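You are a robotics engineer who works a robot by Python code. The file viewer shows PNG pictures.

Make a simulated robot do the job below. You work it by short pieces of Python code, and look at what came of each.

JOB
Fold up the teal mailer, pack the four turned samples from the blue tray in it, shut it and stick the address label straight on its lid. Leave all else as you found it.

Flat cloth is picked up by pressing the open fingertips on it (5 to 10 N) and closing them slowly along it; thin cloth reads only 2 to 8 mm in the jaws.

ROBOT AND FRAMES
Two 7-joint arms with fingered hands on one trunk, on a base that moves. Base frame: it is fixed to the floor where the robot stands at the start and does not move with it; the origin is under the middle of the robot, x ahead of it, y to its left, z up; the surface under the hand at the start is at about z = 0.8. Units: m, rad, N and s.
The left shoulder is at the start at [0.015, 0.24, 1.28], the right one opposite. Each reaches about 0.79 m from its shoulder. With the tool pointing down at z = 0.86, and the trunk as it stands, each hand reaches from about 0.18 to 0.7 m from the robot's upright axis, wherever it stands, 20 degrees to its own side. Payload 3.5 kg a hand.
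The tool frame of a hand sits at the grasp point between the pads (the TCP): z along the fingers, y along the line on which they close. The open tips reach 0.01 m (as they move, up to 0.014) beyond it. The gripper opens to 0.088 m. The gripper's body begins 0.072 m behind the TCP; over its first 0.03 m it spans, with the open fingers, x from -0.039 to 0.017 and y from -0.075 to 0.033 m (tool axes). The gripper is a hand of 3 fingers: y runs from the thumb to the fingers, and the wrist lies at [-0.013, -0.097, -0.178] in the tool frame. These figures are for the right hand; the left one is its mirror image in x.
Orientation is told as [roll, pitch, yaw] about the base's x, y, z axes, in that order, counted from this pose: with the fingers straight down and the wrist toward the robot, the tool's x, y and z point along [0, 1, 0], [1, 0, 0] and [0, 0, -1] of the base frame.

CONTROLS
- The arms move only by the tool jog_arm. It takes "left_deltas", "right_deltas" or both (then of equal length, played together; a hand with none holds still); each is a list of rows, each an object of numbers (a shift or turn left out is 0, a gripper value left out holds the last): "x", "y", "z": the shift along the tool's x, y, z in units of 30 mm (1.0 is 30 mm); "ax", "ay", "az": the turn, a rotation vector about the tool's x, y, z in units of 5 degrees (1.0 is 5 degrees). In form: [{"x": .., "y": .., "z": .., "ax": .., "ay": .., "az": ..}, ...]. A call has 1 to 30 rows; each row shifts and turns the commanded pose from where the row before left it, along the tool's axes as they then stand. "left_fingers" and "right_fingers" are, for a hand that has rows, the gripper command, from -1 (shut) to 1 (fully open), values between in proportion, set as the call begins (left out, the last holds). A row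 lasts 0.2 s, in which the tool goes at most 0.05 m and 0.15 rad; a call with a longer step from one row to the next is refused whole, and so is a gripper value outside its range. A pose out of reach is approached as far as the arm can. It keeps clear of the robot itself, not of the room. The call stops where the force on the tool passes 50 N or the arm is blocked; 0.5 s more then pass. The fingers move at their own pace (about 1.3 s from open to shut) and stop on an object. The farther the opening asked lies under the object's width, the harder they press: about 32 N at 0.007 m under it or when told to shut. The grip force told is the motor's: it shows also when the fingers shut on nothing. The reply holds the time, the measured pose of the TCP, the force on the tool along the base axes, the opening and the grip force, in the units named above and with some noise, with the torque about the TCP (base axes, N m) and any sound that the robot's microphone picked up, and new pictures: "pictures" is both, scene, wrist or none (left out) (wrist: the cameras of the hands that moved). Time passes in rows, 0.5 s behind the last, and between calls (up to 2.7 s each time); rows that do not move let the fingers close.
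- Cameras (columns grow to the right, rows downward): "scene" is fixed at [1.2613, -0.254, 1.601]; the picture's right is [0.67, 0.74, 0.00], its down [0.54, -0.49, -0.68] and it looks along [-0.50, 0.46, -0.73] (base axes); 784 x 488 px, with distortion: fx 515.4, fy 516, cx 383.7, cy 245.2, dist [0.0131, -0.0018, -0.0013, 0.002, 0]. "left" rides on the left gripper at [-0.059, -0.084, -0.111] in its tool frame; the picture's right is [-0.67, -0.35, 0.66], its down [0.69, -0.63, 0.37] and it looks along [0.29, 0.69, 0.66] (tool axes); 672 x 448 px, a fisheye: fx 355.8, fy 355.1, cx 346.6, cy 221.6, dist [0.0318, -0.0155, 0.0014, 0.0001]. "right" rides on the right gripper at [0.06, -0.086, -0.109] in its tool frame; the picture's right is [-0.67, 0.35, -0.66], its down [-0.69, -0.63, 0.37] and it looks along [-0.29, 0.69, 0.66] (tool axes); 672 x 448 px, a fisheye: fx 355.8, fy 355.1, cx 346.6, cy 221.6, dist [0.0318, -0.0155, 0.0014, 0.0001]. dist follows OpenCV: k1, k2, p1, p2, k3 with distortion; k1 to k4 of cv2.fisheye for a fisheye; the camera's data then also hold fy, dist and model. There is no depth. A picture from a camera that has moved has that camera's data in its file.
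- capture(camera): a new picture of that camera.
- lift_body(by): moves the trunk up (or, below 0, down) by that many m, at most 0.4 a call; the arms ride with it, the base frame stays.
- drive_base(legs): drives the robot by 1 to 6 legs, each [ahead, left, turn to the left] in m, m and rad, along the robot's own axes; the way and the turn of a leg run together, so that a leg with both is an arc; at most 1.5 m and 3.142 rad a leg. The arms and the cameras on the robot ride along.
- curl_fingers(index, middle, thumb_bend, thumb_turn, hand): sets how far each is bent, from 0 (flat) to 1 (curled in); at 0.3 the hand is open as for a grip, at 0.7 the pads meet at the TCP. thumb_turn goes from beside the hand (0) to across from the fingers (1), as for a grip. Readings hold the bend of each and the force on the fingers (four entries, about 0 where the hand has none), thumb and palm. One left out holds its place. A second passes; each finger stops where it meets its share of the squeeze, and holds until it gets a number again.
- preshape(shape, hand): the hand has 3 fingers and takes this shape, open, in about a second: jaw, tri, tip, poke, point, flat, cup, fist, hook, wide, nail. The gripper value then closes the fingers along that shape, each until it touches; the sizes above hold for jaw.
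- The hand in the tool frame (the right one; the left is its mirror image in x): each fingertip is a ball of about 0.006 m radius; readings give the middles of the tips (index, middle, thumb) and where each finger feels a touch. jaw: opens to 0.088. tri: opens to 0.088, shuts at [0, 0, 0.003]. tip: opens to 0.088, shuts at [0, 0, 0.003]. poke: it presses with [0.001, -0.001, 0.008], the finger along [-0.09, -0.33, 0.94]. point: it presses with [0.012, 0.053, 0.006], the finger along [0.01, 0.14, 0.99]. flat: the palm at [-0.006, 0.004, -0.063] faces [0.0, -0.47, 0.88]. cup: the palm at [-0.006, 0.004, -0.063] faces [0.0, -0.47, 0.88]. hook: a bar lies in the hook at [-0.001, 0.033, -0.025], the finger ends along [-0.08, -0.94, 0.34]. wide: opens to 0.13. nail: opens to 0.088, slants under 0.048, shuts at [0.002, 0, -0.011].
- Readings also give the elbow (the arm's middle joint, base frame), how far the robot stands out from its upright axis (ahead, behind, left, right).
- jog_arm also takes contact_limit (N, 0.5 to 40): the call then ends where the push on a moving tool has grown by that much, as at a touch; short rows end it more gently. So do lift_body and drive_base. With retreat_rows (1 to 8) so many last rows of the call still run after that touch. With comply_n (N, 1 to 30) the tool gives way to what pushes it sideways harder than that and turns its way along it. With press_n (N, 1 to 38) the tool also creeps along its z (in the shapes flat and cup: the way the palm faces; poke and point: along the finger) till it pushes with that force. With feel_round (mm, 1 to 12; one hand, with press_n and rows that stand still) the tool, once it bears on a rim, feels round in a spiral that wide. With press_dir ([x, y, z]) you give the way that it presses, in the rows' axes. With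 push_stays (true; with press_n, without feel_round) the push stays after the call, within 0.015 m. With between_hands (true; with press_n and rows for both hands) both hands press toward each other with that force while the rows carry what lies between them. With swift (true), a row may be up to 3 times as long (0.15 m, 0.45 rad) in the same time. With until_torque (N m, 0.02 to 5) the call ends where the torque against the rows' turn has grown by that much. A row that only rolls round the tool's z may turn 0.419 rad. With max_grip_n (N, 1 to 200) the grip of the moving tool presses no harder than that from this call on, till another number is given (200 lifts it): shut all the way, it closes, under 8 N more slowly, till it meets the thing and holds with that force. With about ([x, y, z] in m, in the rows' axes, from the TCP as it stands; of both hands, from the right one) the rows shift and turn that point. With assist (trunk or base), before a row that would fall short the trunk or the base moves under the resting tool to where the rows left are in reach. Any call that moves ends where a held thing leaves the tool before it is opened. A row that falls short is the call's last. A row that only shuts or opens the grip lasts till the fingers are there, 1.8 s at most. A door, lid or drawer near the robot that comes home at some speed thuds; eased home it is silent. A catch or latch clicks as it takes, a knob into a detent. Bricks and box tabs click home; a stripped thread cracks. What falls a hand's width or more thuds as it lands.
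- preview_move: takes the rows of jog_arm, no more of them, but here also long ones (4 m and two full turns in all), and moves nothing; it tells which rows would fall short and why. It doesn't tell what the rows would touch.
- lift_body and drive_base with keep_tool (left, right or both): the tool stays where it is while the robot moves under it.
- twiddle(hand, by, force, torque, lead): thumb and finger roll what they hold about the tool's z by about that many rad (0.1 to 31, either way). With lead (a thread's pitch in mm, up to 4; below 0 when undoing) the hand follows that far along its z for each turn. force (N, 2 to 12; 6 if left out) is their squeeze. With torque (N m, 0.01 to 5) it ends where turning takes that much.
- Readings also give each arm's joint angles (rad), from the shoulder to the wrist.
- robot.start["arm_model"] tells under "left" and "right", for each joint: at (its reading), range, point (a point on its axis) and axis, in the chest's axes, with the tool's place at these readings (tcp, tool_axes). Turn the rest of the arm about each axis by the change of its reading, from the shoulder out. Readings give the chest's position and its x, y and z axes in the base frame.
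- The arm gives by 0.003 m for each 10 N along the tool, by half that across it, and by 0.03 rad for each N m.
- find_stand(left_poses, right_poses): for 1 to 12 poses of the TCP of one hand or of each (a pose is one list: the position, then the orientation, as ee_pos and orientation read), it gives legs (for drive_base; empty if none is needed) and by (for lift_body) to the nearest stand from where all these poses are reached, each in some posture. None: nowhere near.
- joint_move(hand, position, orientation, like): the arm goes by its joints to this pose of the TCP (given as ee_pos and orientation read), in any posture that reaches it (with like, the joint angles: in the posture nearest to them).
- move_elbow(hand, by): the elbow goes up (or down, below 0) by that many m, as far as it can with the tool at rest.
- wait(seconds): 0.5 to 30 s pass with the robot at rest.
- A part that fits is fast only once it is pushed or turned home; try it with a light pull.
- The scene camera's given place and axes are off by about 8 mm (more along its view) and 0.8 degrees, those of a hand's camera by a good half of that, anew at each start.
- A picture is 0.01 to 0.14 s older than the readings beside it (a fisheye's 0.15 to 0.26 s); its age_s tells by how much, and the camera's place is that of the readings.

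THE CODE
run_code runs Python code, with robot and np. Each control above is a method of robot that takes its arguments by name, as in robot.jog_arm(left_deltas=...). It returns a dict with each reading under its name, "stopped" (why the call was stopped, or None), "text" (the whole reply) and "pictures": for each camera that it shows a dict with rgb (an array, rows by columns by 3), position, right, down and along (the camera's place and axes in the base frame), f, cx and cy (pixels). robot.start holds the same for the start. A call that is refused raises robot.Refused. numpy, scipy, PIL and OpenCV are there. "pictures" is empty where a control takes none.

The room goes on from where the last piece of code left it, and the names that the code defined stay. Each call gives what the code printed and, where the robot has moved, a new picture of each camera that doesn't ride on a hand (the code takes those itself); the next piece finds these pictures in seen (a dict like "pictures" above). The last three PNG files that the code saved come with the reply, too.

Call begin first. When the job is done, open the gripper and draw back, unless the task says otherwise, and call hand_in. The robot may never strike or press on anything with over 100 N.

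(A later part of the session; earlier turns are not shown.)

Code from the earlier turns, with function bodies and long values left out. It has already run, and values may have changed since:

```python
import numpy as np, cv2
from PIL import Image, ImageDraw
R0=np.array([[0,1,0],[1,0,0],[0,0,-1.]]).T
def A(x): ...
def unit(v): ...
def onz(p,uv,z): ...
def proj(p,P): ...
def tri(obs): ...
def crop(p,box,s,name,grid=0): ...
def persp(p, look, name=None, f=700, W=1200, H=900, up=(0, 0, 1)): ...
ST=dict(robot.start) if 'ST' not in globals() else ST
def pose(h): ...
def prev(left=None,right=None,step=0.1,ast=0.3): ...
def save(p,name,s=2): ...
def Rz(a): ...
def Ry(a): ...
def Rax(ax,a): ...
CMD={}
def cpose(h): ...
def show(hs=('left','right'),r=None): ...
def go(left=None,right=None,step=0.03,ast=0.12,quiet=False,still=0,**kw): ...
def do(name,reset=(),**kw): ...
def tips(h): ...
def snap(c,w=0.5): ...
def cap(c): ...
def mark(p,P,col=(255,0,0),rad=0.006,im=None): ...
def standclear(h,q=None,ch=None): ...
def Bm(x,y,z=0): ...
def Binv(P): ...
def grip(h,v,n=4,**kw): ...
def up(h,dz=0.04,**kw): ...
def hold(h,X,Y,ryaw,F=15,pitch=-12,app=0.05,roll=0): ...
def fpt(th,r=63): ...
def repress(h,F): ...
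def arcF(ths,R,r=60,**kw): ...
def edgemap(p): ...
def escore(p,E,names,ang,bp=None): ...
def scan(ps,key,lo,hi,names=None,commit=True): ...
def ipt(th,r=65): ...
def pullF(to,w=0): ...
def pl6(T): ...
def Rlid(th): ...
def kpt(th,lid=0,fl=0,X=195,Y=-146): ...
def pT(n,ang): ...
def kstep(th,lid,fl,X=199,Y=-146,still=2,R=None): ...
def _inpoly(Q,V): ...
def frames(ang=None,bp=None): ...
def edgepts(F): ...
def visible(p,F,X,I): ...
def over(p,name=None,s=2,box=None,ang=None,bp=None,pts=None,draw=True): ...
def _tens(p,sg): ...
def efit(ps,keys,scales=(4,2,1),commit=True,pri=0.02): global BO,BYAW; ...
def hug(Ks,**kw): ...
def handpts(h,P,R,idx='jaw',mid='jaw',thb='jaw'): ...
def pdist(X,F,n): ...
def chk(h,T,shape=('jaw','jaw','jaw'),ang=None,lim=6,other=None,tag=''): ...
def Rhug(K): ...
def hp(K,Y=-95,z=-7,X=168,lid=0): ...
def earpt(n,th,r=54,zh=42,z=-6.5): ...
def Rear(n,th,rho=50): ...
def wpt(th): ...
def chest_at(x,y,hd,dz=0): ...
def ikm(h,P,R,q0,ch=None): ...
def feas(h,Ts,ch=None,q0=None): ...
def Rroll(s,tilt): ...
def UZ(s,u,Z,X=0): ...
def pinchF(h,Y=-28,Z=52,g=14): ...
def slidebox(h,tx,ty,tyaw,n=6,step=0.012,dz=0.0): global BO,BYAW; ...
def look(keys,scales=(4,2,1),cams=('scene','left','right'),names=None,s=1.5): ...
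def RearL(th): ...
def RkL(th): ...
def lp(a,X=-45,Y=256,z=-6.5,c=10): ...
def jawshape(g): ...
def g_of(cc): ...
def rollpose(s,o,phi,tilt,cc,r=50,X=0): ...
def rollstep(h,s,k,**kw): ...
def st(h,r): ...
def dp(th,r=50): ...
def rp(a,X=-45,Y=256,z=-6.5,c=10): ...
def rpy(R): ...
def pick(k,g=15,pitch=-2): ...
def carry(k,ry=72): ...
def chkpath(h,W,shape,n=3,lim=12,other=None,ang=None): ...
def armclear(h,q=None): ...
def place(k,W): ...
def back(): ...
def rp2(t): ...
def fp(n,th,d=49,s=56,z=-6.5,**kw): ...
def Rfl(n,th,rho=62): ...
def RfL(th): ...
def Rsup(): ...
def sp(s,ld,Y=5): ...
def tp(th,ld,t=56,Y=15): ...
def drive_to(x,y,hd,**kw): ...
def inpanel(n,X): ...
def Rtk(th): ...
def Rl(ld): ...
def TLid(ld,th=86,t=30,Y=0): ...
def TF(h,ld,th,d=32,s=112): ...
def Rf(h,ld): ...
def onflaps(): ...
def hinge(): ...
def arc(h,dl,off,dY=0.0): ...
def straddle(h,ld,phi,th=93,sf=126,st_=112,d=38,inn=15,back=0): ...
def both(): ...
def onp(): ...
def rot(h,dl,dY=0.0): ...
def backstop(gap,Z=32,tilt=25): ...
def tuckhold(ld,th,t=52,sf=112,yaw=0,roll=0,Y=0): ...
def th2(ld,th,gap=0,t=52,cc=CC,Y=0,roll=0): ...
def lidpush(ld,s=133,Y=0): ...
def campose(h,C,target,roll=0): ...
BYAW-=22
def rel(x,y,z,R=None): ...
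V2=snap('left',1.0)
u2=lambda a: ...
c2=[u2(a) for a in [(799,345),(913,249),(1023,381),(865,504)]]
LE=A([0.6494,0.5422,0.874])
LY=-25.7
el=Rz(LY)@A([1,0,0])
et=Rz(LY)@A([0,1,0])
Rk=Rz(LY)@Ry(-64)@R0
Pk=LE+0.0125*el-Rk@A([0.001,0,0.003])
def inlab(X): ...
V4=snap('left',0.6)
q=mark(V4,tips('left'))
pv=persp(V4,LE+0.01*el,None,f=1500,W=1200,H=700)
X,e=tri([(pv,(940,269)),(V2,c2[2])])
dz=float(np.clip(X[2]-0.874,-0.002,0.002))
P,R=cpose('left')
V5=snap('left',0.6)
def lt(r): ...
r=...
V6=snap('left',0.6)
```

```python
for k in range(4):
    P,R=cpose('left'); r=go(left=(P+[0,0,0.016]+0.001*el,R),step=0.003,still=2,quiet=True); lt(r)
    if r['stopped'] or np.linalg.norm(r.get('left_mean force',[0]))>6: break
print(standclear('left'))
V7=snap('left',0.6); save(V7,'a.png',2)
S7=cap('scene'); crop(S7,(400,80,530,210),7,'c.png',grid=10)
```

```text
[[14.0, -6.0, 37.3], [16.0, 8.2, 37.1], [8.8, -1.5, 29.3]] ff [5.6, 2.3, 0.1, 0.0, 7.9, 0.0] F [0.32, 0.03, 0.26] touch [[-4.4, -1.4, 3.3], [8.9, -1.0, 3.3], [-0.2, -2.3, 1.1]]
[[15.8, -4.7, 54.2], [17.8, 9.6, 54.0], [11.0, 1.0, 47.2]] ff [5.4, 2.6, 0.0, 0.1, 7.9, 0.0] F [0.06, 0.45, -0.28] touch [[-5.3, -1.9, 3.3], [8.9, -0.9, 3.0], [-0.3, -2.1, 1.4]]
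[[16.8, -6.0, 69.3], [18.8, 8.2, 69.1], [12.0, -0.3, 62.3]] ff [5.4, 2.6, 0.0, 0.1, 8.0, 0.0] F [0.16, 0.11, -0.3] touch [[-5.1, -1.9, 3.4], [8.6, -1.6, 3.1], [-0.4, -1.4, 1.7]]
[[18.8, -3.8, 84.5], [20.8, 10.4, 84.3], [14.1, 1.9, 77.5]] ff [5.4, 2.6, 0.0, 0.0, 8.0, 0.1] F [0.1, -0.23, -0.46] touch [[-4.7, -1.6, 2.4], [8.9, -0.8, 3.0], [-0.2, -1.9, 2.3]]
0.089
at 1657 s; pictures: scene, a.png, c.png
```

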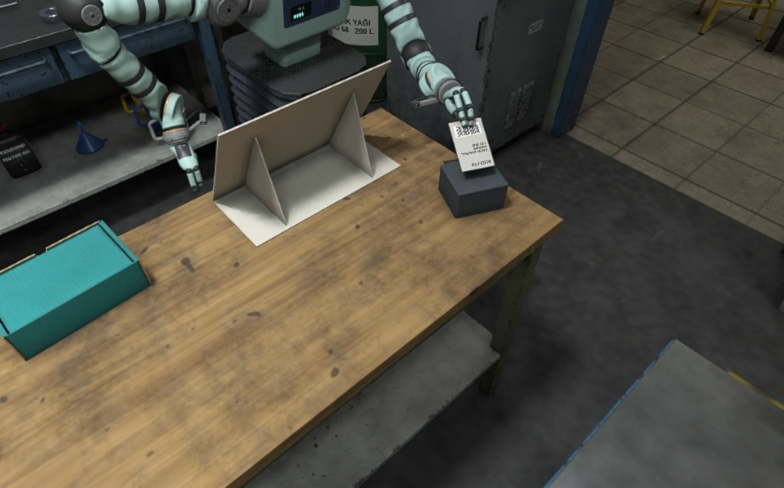

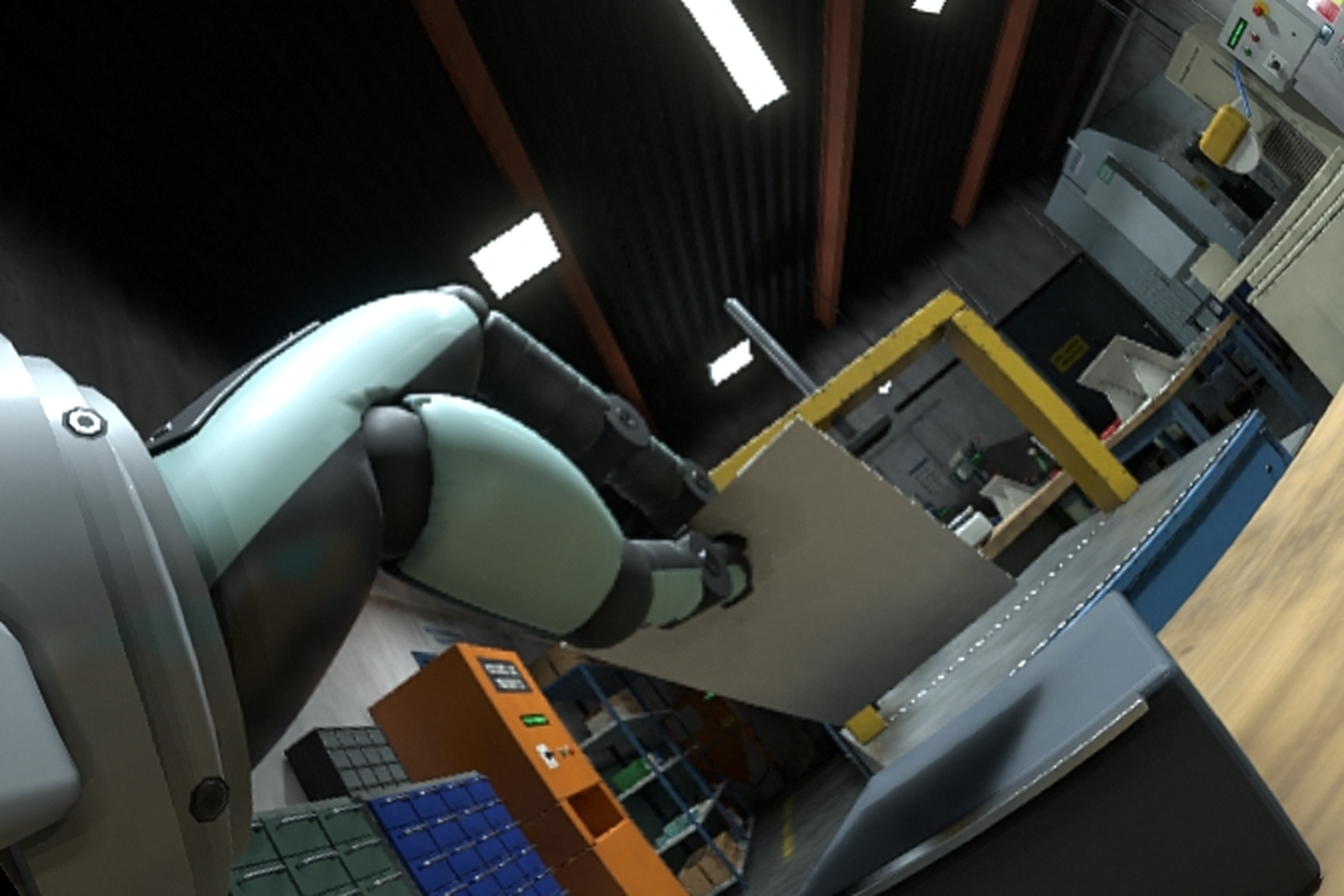

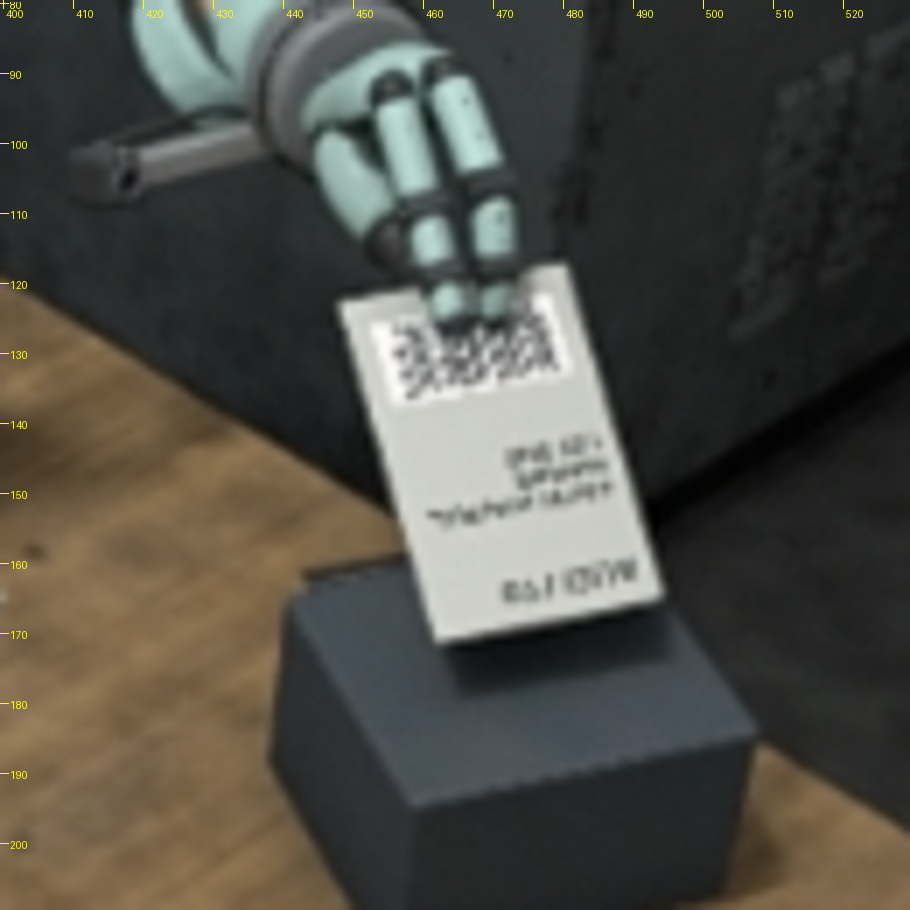

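```python
u7=lambda a:(A(a)+0.5)/7-0.5+[400,80]
cl=[u2(a) for a in [(798,418),(1016,581),(840,726),(560,644)]]; cS=[u7(a) for a in [(338,302),(436,645),(665,598),(568,263)]]
P,R=pose('left'); LC=[]
for a,b in zip(cl,cS):
    X,e=tri([(V7,a),(S7,b)]); LC.append((X-P)@R); print((LC[-1]*1000).round(1),np.round(e,4))
LC=A(LC); print([round(np.linalg.norm(LC[i]-LC[(i+1)%4])*1000,1) for i in range(4)])
P,R=cpose('left')
WL=[(P+[-0.03,0.04,0.03],R),(A([0.5,0.70,1.0]),R),(A([0.38,0.75,1.0]),Rz(-8)@R)]
print(feas('left',WL[:2]))
r=go(left=WL[:2],step=0.015,ast=0.06); assert not r['short'] and not r['stopped']; print(standclear('left'))
r=do('lift_body',by=0.11,keep_tool='left'); show(); print(feas('left',WL[2:]))
r=go(left=WL[2:],step=0.015,ast=0.06); print(standclear('left'),ST['stands out'])
V8=snap('left',0.6); save(V8,'a.png',1.5)
```

```text
[-38.8  -0.9 -10.7] [0.0027 0.0027]
[-40.9  -9.8 106.3] [0.003 0.003]
[ 36.  -11.7 105.3] [0.0027 0.0027]
[37.6  0.4 -9.1] [0.0029 0.0029]
[np.float64(117.5), np.float64(76.9), np.float64(115.1), np.float64(76.4)]
0/0.74j2/s10 0/0.20j4/s19
left p [0.5016, 0.701, 1.0031] o [ -0.3 -64.2 -25.4] F [-0.8, -0.2, 0.2] T [0.0, -0.02, -0.03] op 0.0 gf 9.9 ff [5.5, 2.3, 0.0, 0.0, 7.8, 0.0] elb [0.1254, 0.9761, 0.8909]
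0.191
left p [0.5016, 0.6999, 1.0008] o [  0.1 -63.8 -25.6] F [-0.7, -0.1, -0.1] T [-0.03, -0.02, 0.02] op 0.0 gf 10.3 ff [5.4, 2.4, 0.0, 0.1, 8.0, 0.1] elb [0.0679, 0.9147, 0.9605]
right p [0.1562, 0.09, 0.8394] o [  0.   -0.1 -19.5] F [0.3, 0.9, 0.1] T [0.01, 0.01, -0.02] op 0.0167 gf 0.0 ff [0.0, 0.0, 0.0, 0.1, 0.0, 0.0] elb [0.0225, 0.0097, 1.2862]
0/0.36j4/s25
left p [0.3788, 0.7501, 1.0017] o [  0.  -64.6 -33.6] F [0.0, 0.3, -0.7] T [-0.02, -0.01, -0.04] op 0.0 gf 10.1 ff [5.3, 2.5, 0.0, 0.0, 7.9, 0.0] elb [-0.0515, 0.9676, 1.0015]
0.249 [0.402, 0.25, 0.492, 0.603]
at 1666 s; pictures: scene, a.png
```

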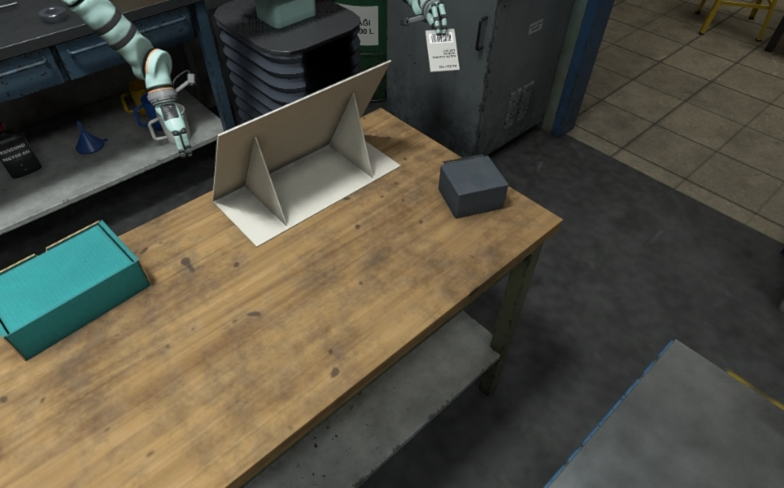

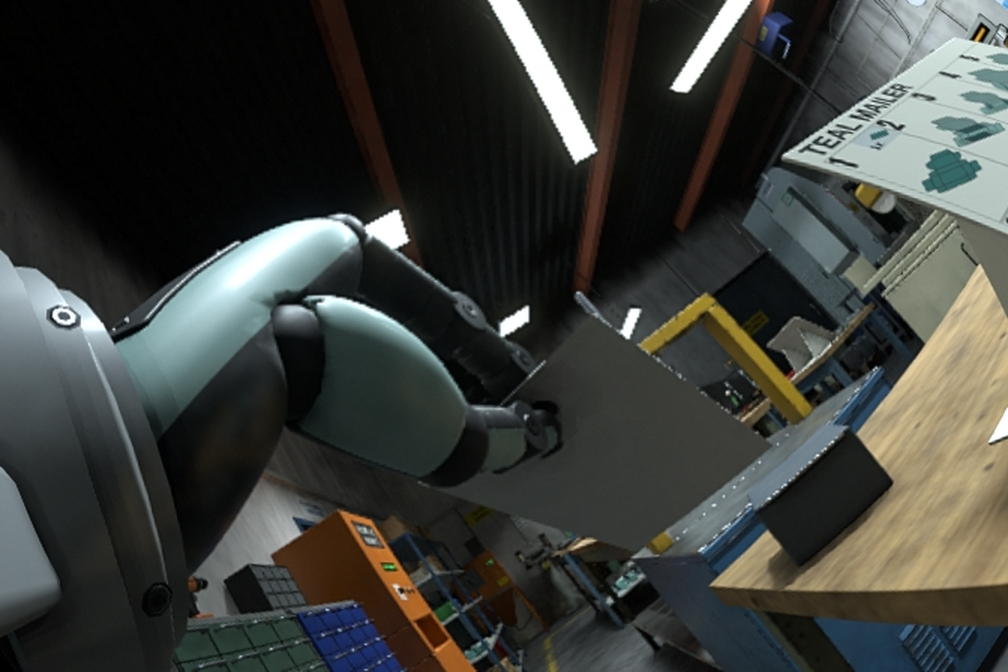

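```python
r=drive_to(-0.14,0.55,0); P,R=pose('left'); print((P+LC@R.T).round(3))
r=drive_to(-0.14,-0.40,0); show(); print(ST['left_finger forces'])
def Rlab(pitch): return Rz(BYAW)@Ry(pitch)@R0
TLs=[(Bm(-47,-19,z),Rlab(p)) for z,p in((170,-65),(130,-65),(95,-70),(95,-80))]
Rpr=Rz(BYAW+70)@Ry(-10)@R0
TRs=[(Bm(40,-19,z),Rpr) for z in (150,85)]
for stand in [(-0.07,-0.40,0,0),(-0.07,-0.40,0,-0.06),(-0.10,-0.40,0,-0.06),(-0.08,-0.45,10,-0.06),(-0.06,-0.36,0,-0.06)]:
    ch=chest_at(*stand); print(stand,feas('left',TLs,ch),'|',feas('right',TRs,ch,q0=A([1.082,0.86,-1.487,2.313,0.747,-1.48,1.843])))
V9=snap('left',0.6); save(V9,'a.png',1.5)
```

```text
[-0.1393, 0.5467, -0.001] None
[[0.21  0.719 1.006]
 [0.294 0.661 0.947]
 [0.335 0.726 0.946]
 [0.254 0.782 1.006]]
[-0.1351, -0.3835, 0.006] None
left p [0.2444, -0.1803, 1.0006] o [ -0.1 -64.6 -32.8] F [0.6, 0.2, 0.4] T [0.0, 0.01, -0.03] op 0.0004 gf 10.0 ff [5.9, 2.6, 0.1, 0.0, 8.6, 0.0] elb [-0.1896, 0.0316, 0.9992]
right p [0.0277, -0.8418, 0.8405] o [ -0.1   0.1 -18.9] F [0.8, -0.2, -0.3] T [0.02, -0.01, 0.01] op 0.0167 gf 0.0 ff [0.0, 0.0, 0.0, 0.0, 0.0, 0.1] elb [-0.1101, -0.9252, 1.2872]
[5.9, 2.6, 0.1, 0.0, 8.6, 0.0]
(-0.07, -0.4, 0, 0) 0/0.52j4/s31 0/0.59j2/s30 0/0.64j2/s30 0/0.45j7/s30 | 0/0.75j2 0/0.67j2
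(-0.07, -0.4, 0, -0.06) 0/0.34j4/s31 0/0.46j4/s30 0/0.62j2/s30 0/0.68j2/s30 | 0/0.80j2 0/0.75j2
(-0.1, -0.4, 0, -0.06) 0/0.40j2/s31 0/0.51j2/s30 0/0.60j2/s30 0/0.66j2/s30 | 0/0.73j2 0/0.67j2
(-0.08, -0.45, 10, -0.06) 0/0.36j2/s31 0/0.49j2/s30 0/0.64j2/s30 0/0.60j7/s30 | 0/0.94j2 0/0.88j2
(-0.06, -0.36, 0, -0.06) 0/0.40j4/s31 0/0.49j2/s30 0/0.57j2/s30 0/0.61j2/s30 | 0/0.92j2 0/0.86j2
at 1674 s; pictures: scene, a.png
```

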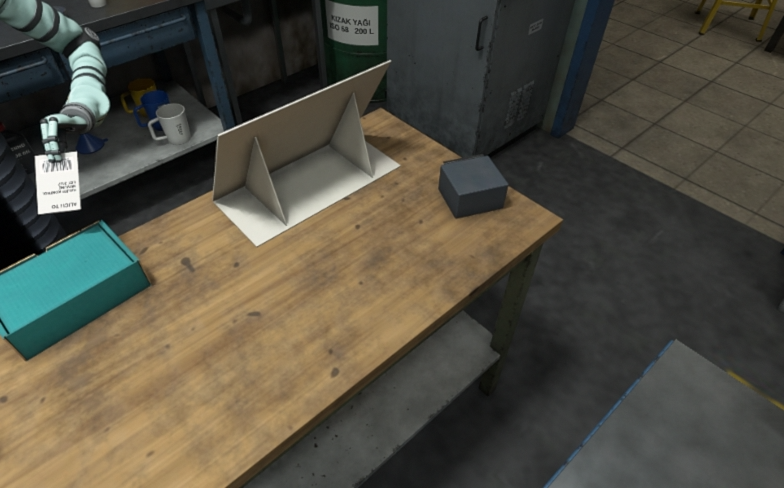

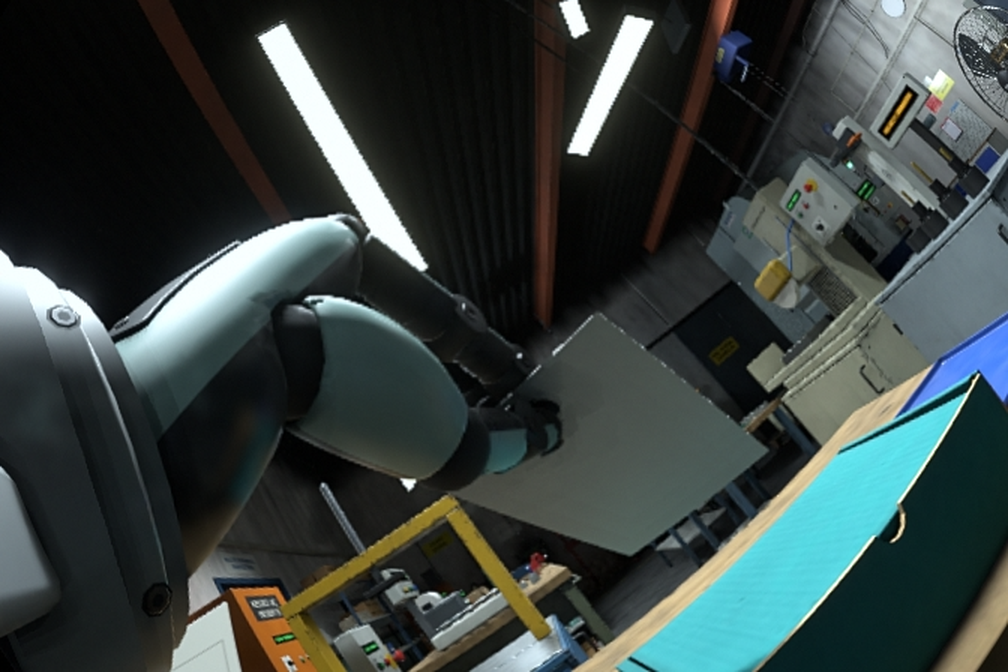

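```python
r=drive_to(-0.075,-0.40,0); r=do('lift_body',by=-0.03,keep_tool='left'); show()
Rpr=Rz(BYAW+80)@Ry(-8)@R0
WR=[rel(0.25,-0.45,0.93,Rz(-10)@Ry(-10)@R0),rel(0.42,-0.25,0.98,Rz(25)@Ry(-10)@R0),(Bm(35,-130,185),Rpr)]
print(feas('right',WR+[(Bm(40,-19,85),Rpr)])); prev(right=WR+[(Bm(40,-19,85),Rpr)])
g5=g_of(46)
r=go(right=WR,step=0.03,right_fingers=g5); assert not r['short'] and not r['stopped']
def labpose(pitch,Xfar,Y,Zfar,LC):
    R=Rz(BYAW)@Ry(pitch)@R0; far=(LC[1]+LC[2])/2
    return (Bm(Xfar,Y,Zfar)-R@far,R)
T=labpose(-68,57.5,-19,115,LC); print(T[0]); print(feas('left',[T]))
r=go(left=[(A([0.32,-0.24,1.0]),Rz(-15)@Ry(-66)@R0),T],step=0.015,ast=0.06); assert not r['short'] and not r['stopped']
ps=look(['x','y','yaw'],scales=(2,1)); save(ps['right'],'r.png',2)
```

```text
[-0.0769, -0.4047, 0.003] None
left p [0.3056, -0.1993, 1.0013] o [  0.1 -64.6 -33.3] F [0.8, 0.0, 0.5] T [0.02, 0.0, 0.01] op 0.0 gf 9.9 ff [5.2, 2.4, 0.0, 0.0, 7.6, 0.0] elb [-0.1221, 0.0304, 0.9884]
right p [0.0864, -0.8603, 0.811] o [  0.    0.1 -19.1] F [0.3, -0.4, 0.5] T [0.03, -0.01, 0.03] op 0.0167 gf 0.0 ff [0.0, 0.0, 0.1, 0.0, 0.1, 0.1] elb [-0.0482, -0.9411, 1.254]
0/0.05j4 0/0.17j4 0/0.88j5 0/0.68j2
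every row is in reach
right fingertips at the last pose, as now bent (base frame): [[0.432, -0.288, 0.882], [0.445, -0.29, 0.883], [0.433, -0.318, 0.879]]
right p [0.4372, -0.4151, 0.9852] o [ 0.1 -8.  82.8] F [0.1, 0.1, 0.2] T [-0.03, 0.0, -0.04] op 0.0313 gf 0.1 ff [0.1, 0.0, 0.1, 0.1, 0.1, 0.0] elb [0.2395, -0.7446, 1.0994]
[ 0.3564 -0.305   0.9646]
0/0.48j4/s30
left p [0.3579, -0.306, 0.9649] o [  0.4 -67.7   2.7] F [0.3, 0.0, -0.1] T [-0.02, -0.02, 0.02] op 0.0 gf 9.7 ff [5.5, 1.9, 0.1, 0.0, 7.5, 0.1] elb [-0.0733, -0.1292, 0.9029]
efit [ 0.3935 -0.2855] 3.1 {} 1172
at 1689 s; pictures: scene, s.png, l.png, r.png
```

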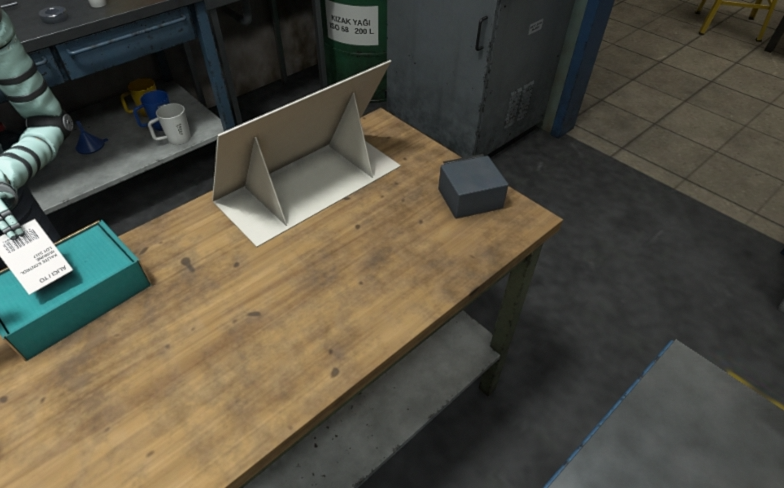

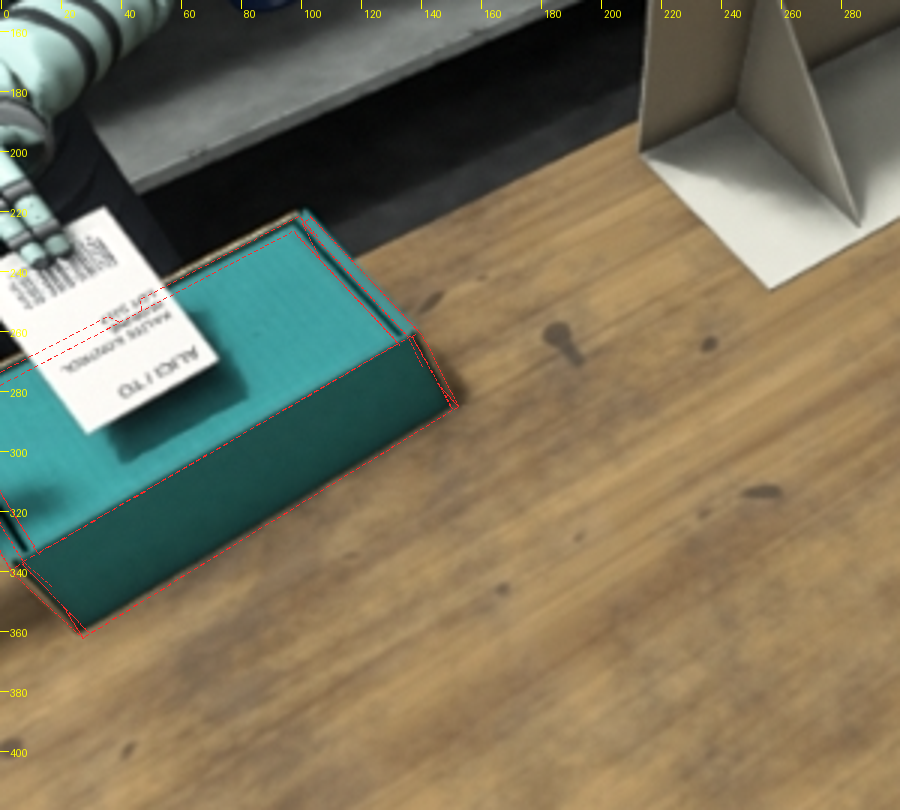

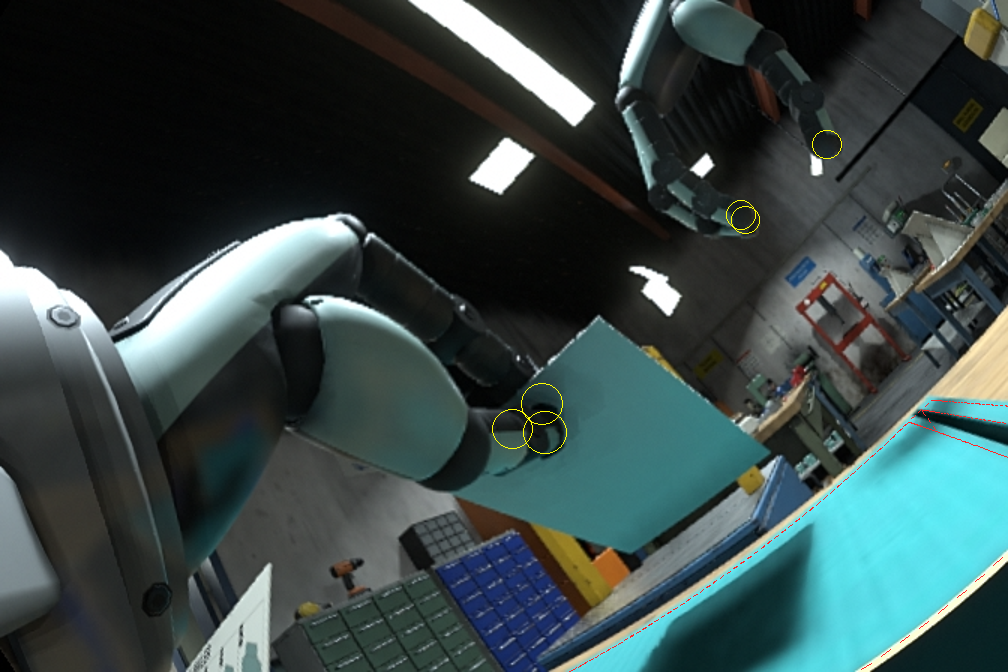

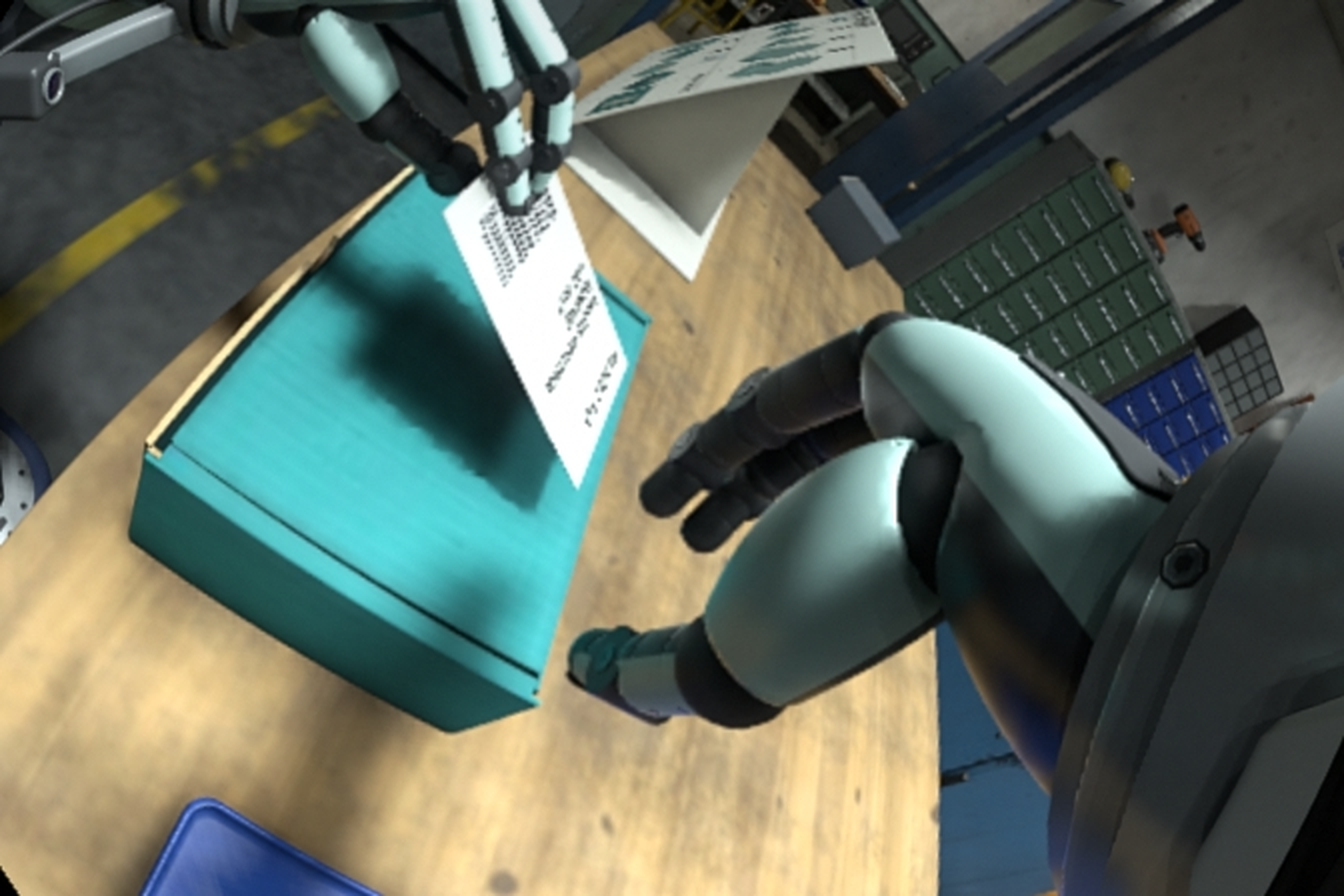

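```python
u15=lambda a:(A(a)+0.5)/1.5-0.5; u3=lambda a:(A(a)+0.5)/3-0.5+[0,150]
obs={'nr':[(ps['right'],u2((443,212))),(ps['left'],u15((599,316)))],
     'fr':[(ps['right'],u2((578,488))),(ps['left'],u15((769,456))),(ps['scene'],u3((88,434)))],
     'fl':[(ps['right'],u2((628,364))),(ps['left'],u15((632,553))),(ps['scene'],u3((219,360)))],
     'nl':[(ps['right'],u2((556,178))),(ps['scene'],u3((105,207)))]}
P,R=pose('left'); CW={}
for k,o in obs.items():
    X,e=tri(o); CW[k]=X; print(k,(Binv(X)*1000).round(1),'tool',((X-P)@R*1000).round(1),np.round(e,4))
for a,b in(('nr','fr'),('nl','fl')):
    d=Binv(CW[b])-Binv(CW[a]); print('side yaw',np.degrees(np.arctan2(d[1],d[0])).round(2))
d=Binv(CW['fl'])-Binv(CW['fr']); print('far edge yaw',np.degrees(np.arctan2(-d[0],d[1])).round(2),'roll',np.degrees(np.arctan2(d[2],d[1])).round(2))
# same-camera check: label's far edge against the lid's back edge
for c,pts in(('scene',[u3((88,434)),u3((219,360))]),('right',[u2((578,488)),u2((628,364))])):
    z=(CW['fr'][2]+CW['fl'][2])/2; X=A([onz(ps[c],p,z) for p in pts]); d=Binv(X[1])-Binv(X[0]); print(c,np.degrees(np.arctan2(-d[0],d[1])).round(2))
over(ps['right'],'r.png',s=2)
```

```text
nr [-46.6 -54.5 167. ] tool [-36.1  -1.7  -9.8] [0.001 0.001]
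fr [ 50.3 -53.8 107.9] tool [-35.5 -19.6 102.2] [0.0012 0.0011 0.0013]
fl [ 52.8  21.  111.1] tool [ 39.4 -15.9 103.4] [0.0009 0.0006 0.0013]
nl [-30.8  17.6 169.5] tool [36.   6.4  3.9] [0.0113 0.0113]
side yaw 0.4
side yaw 2.37
far edge yaw -1.92 roll 2.45
scene 0.76
right -2.71
at 1689 s; pictures: r.png
```

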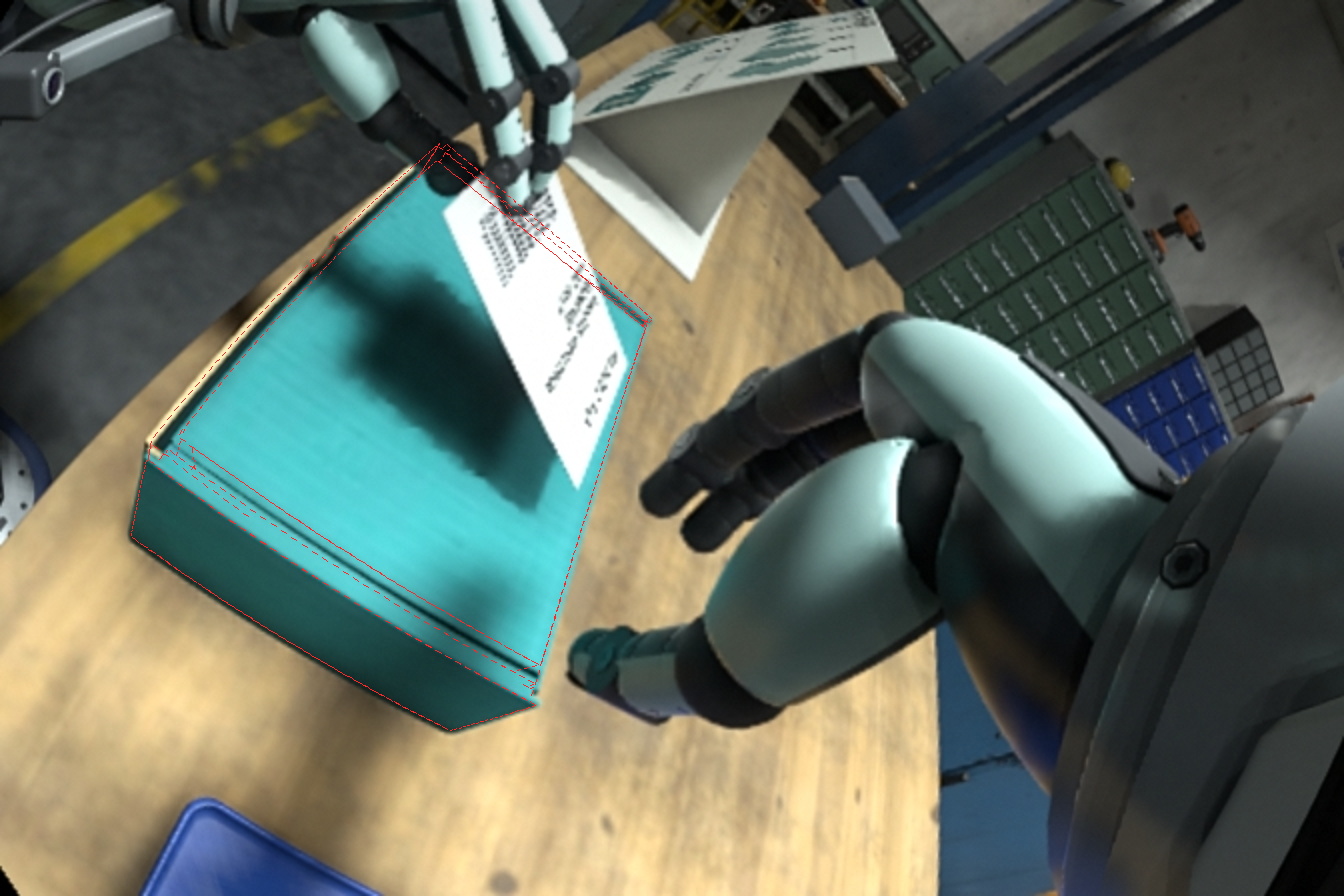

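```python
ex=Rz(BYAW)@A([1,0,0]); ey=Rz(BYAW)@A([0,1,0])
far=A([2,-17.7,102.8])/1000; a_=unit(A([-35.5,-19.6,102.2])-[-36.1,-1.7,-9.8]); b_=unit(A([39.4,-15.9,103.4])-[-35.5,-19.6,102.2])
a2=unit(a_-b_*(a_@b_)*0.5); b2=unit(b_-a2*(b_@a2)); Lt=A([a2,b2,np.cross(a2,b2)]).T; print('squareness',np.degrees(a_@b_))
def labR(tilt): return Rz(BYAW)@Ry(tilt)@Lt.T
def labT(tilt,Z,X=57.5,Y=-19): R=labR(tilt); return (Bm(X,Y,Z)-R@far,R)
T=labT(22,82); print(np.degrees(rpy(T[1])).round(1),(Binv(T[0])*1000).round(1),feas('left',[T])); chk('left',T,('shut',)*3,lim=25)
r=go(left=[labT(22,105),T],step=0.008,ast=0.04,still=2); assert not r['short'] and not r['stopped']
do('wait',seconds=0.5); ps={c:cap(c) for c in('scene','left','right')}
def outline(p,name,s,box=None,Z=74.6):
    im=over(p,None,s=s,box=box,draw=False); d=ImageDraw.Draw(im); b=box or (0,0)
    V=A([Bm(x,y,Z-(57.5-x)*0.026) for x,y in((57.5,-56.5),(57.5,18.5),(-57.5,18.5),(-57.5,-56.5),(57.5,-56.5))])
    X=np.concatenate([np.linspace(u,v,8) for u,v in zip(V[:-1],V[1:])]); d.line([tuple(u) for u in (proj(p,X)-b[:2]+0.5)*s],fill=(255,0,0),width=1); im.save(name)
outline(ps['right'],'r.png',3.5,(100,60,400,380)); outline(ps['scene'],'s.png',6,(0,200,160,370)); outline(ps['left'],'l.png',1.8)
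```

```text
squareness 0.761826286666899
[-11.9 -76.8  15.9] [-38.7 -21.1 122.3] 0/0.64j2/s30
 {}
left p [0.3563, -0.3084, 0.9222] o [-12.1 -76.5  16.2] F [0.6, -0.3, -0.6] T [-0.02, 0.01, 0.02] op 0.0 gf 10.2 ff [5.1, 2.3, 0.0, 0.1, 7.4, 0.0] elb [-0.0469, -0.1134, 0.9051]
at 1691 s; pictures: scene, r.png, s.png, l.png
```

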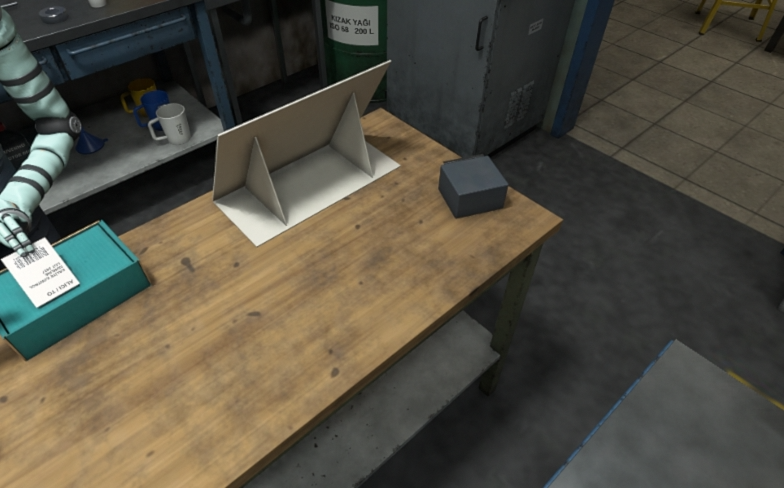

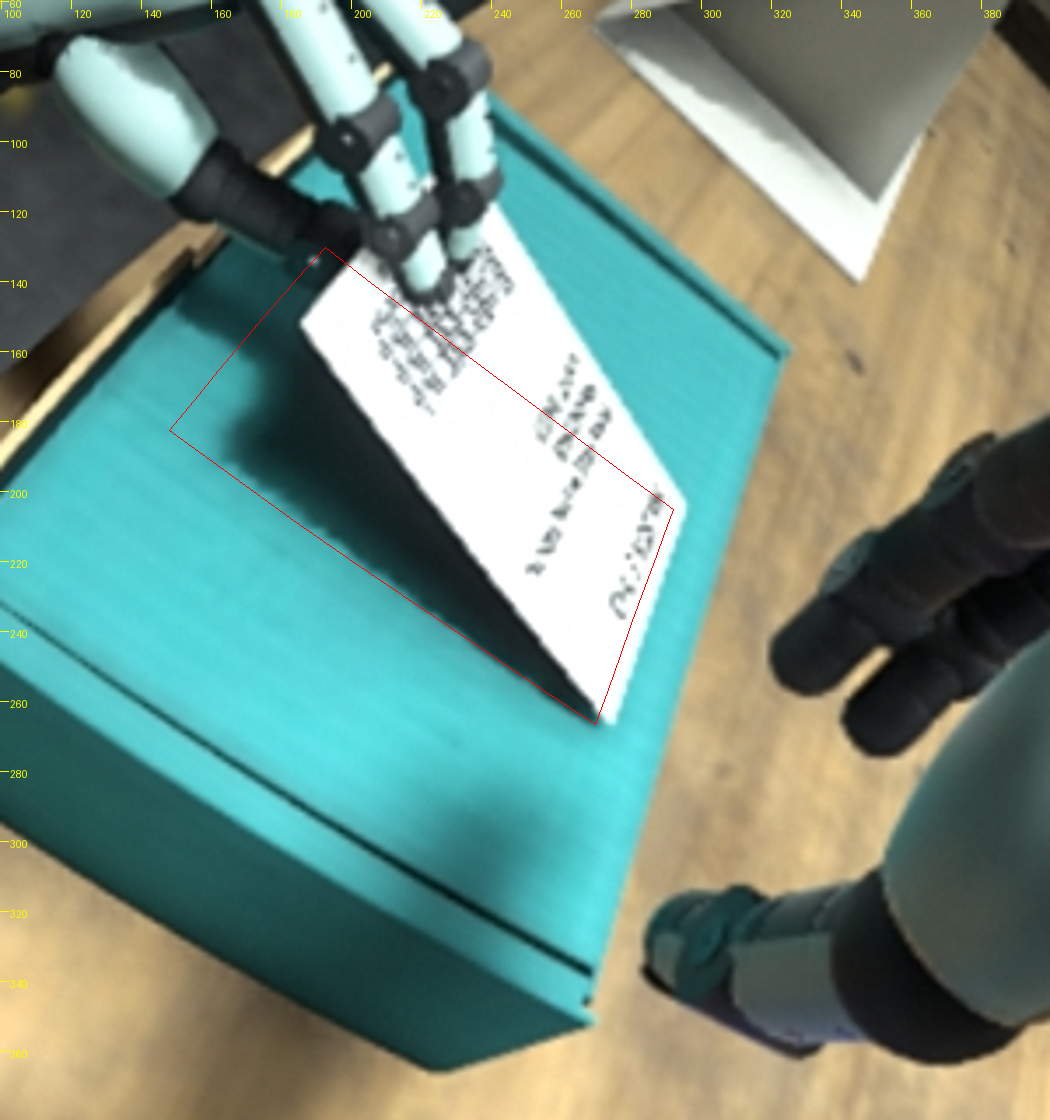

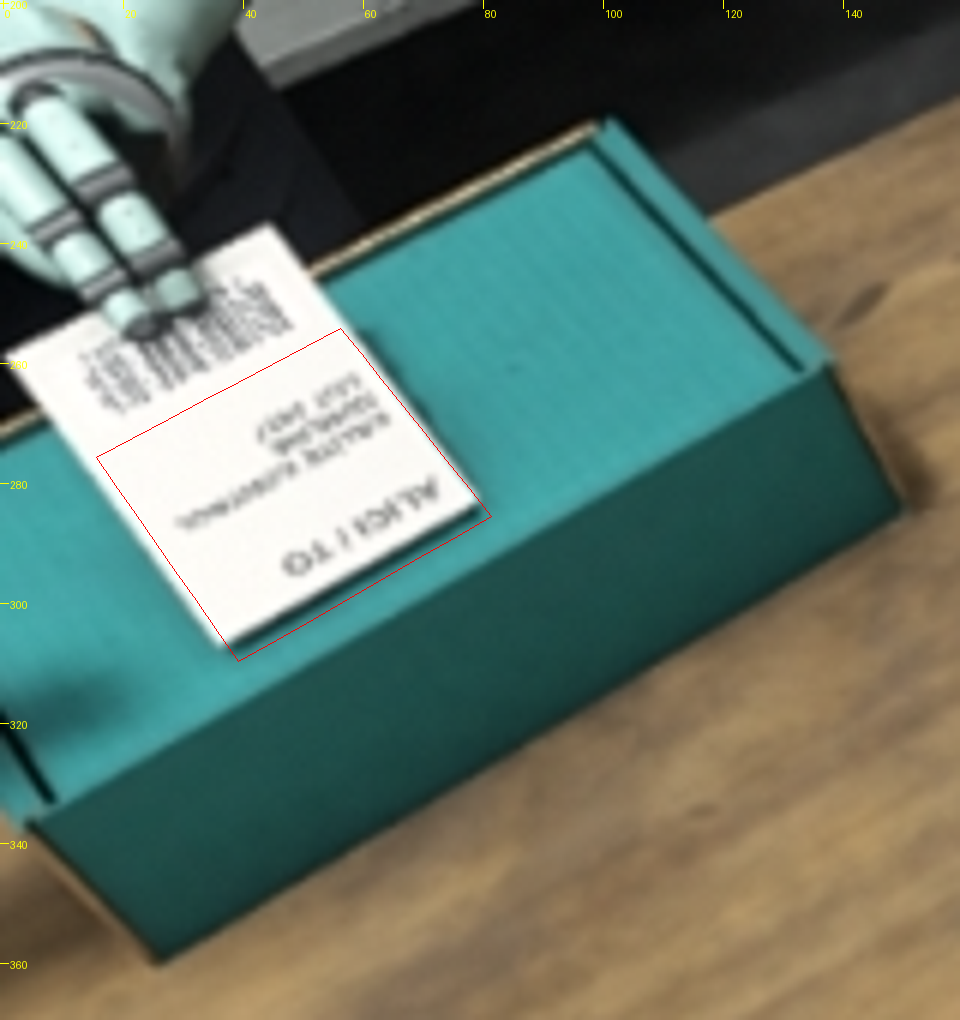

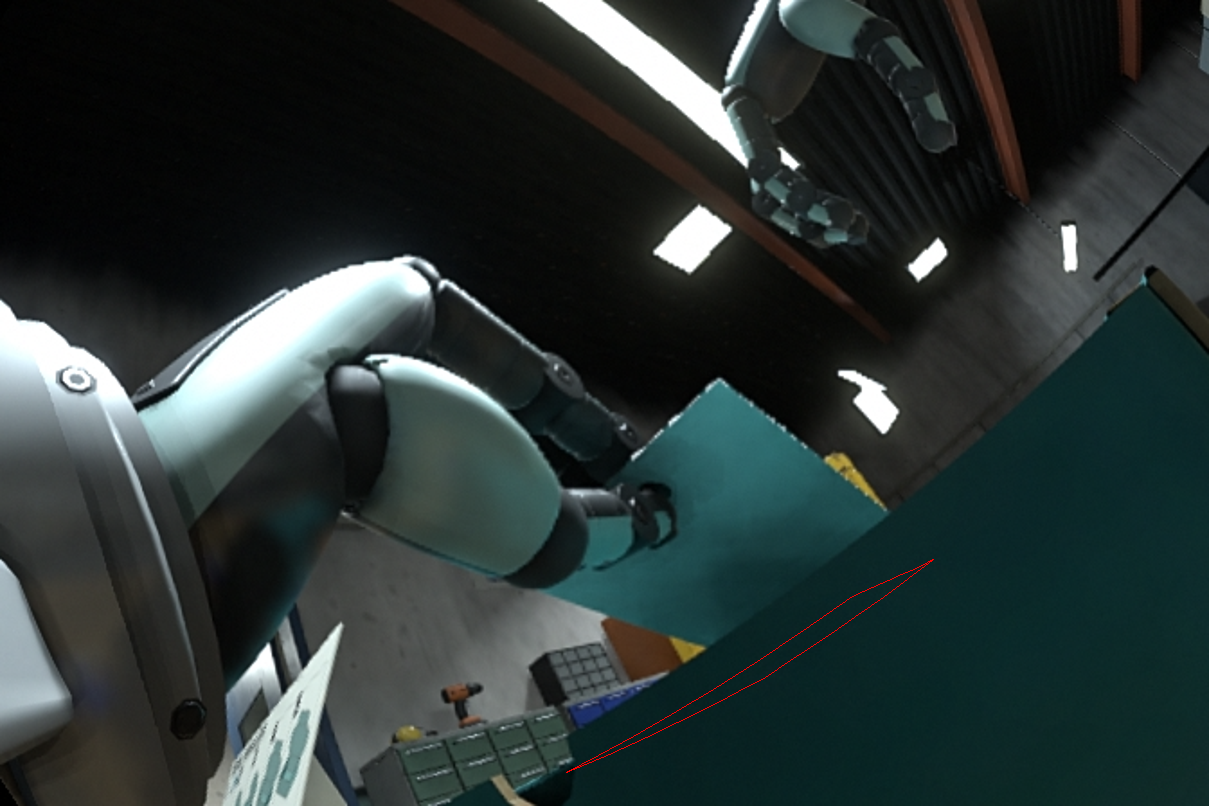

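```python
T=labT(22,75.5); r=go(left=T,step=0.002,still=2,quiet=True); print(r.get('left_mean force'),ST['left_finger forces'])
F0=Bm(57.5,-19,75.5); R=T[1]
W=[(F0+Rax(ey,-a)@(T[0]-F0),R) for a in (3,6,9)]; print((Binv(W[-1][0])*1000).round(1)); chk('left',W[-1],('shut',)*3,lim=15)
r=go(left=W,step=0.002,still=2); print(r.get('left_mean force'),r.get('left_touch'))
do('wait',seconds=0.5); ps={c:cap(c) for c in('scene','right')}
outline(ps['right'],'r.png',3.5,(100,60,400,380)); outline(ps['scene'],'s.png',6,(0,200,160,370))
```

```text
[-0.39, 0.05, -0.18] [5.1, 2.4, 0.0, 0.1, 7.5, 0.0]
[-43.8 -21.1 100.3]
 {'thumb1-F': 7, 'thumb2-F': 6, 'thumb1-lid': 14, 'thumb2-lid': 11, 'thumb3-lid': 12, 'thumb1-tuck': 14, 'thumb2-tuck': 11}
left p [0.3521, -0.3083, 0.901] o [-12.1 -76.5  16.2] F [0.0, 0.1, -0.5] T [0.02, 0.01, -0.01] op 0.0 gf 9.8 ff [5.2, 2.5, 0.1, 0.1, 7.5, 0.0] elb [-0.0481, -0.1208, 0.9025]
[-0.32, -0.07, 0.05] [[-0.0041, -0.0023, 0.0039], [0.0093, -0.0014, 0.003], [0.0003, -0.0032, 0.0026]]
at 1696 s; pictures: scene, r.png, s.png
```

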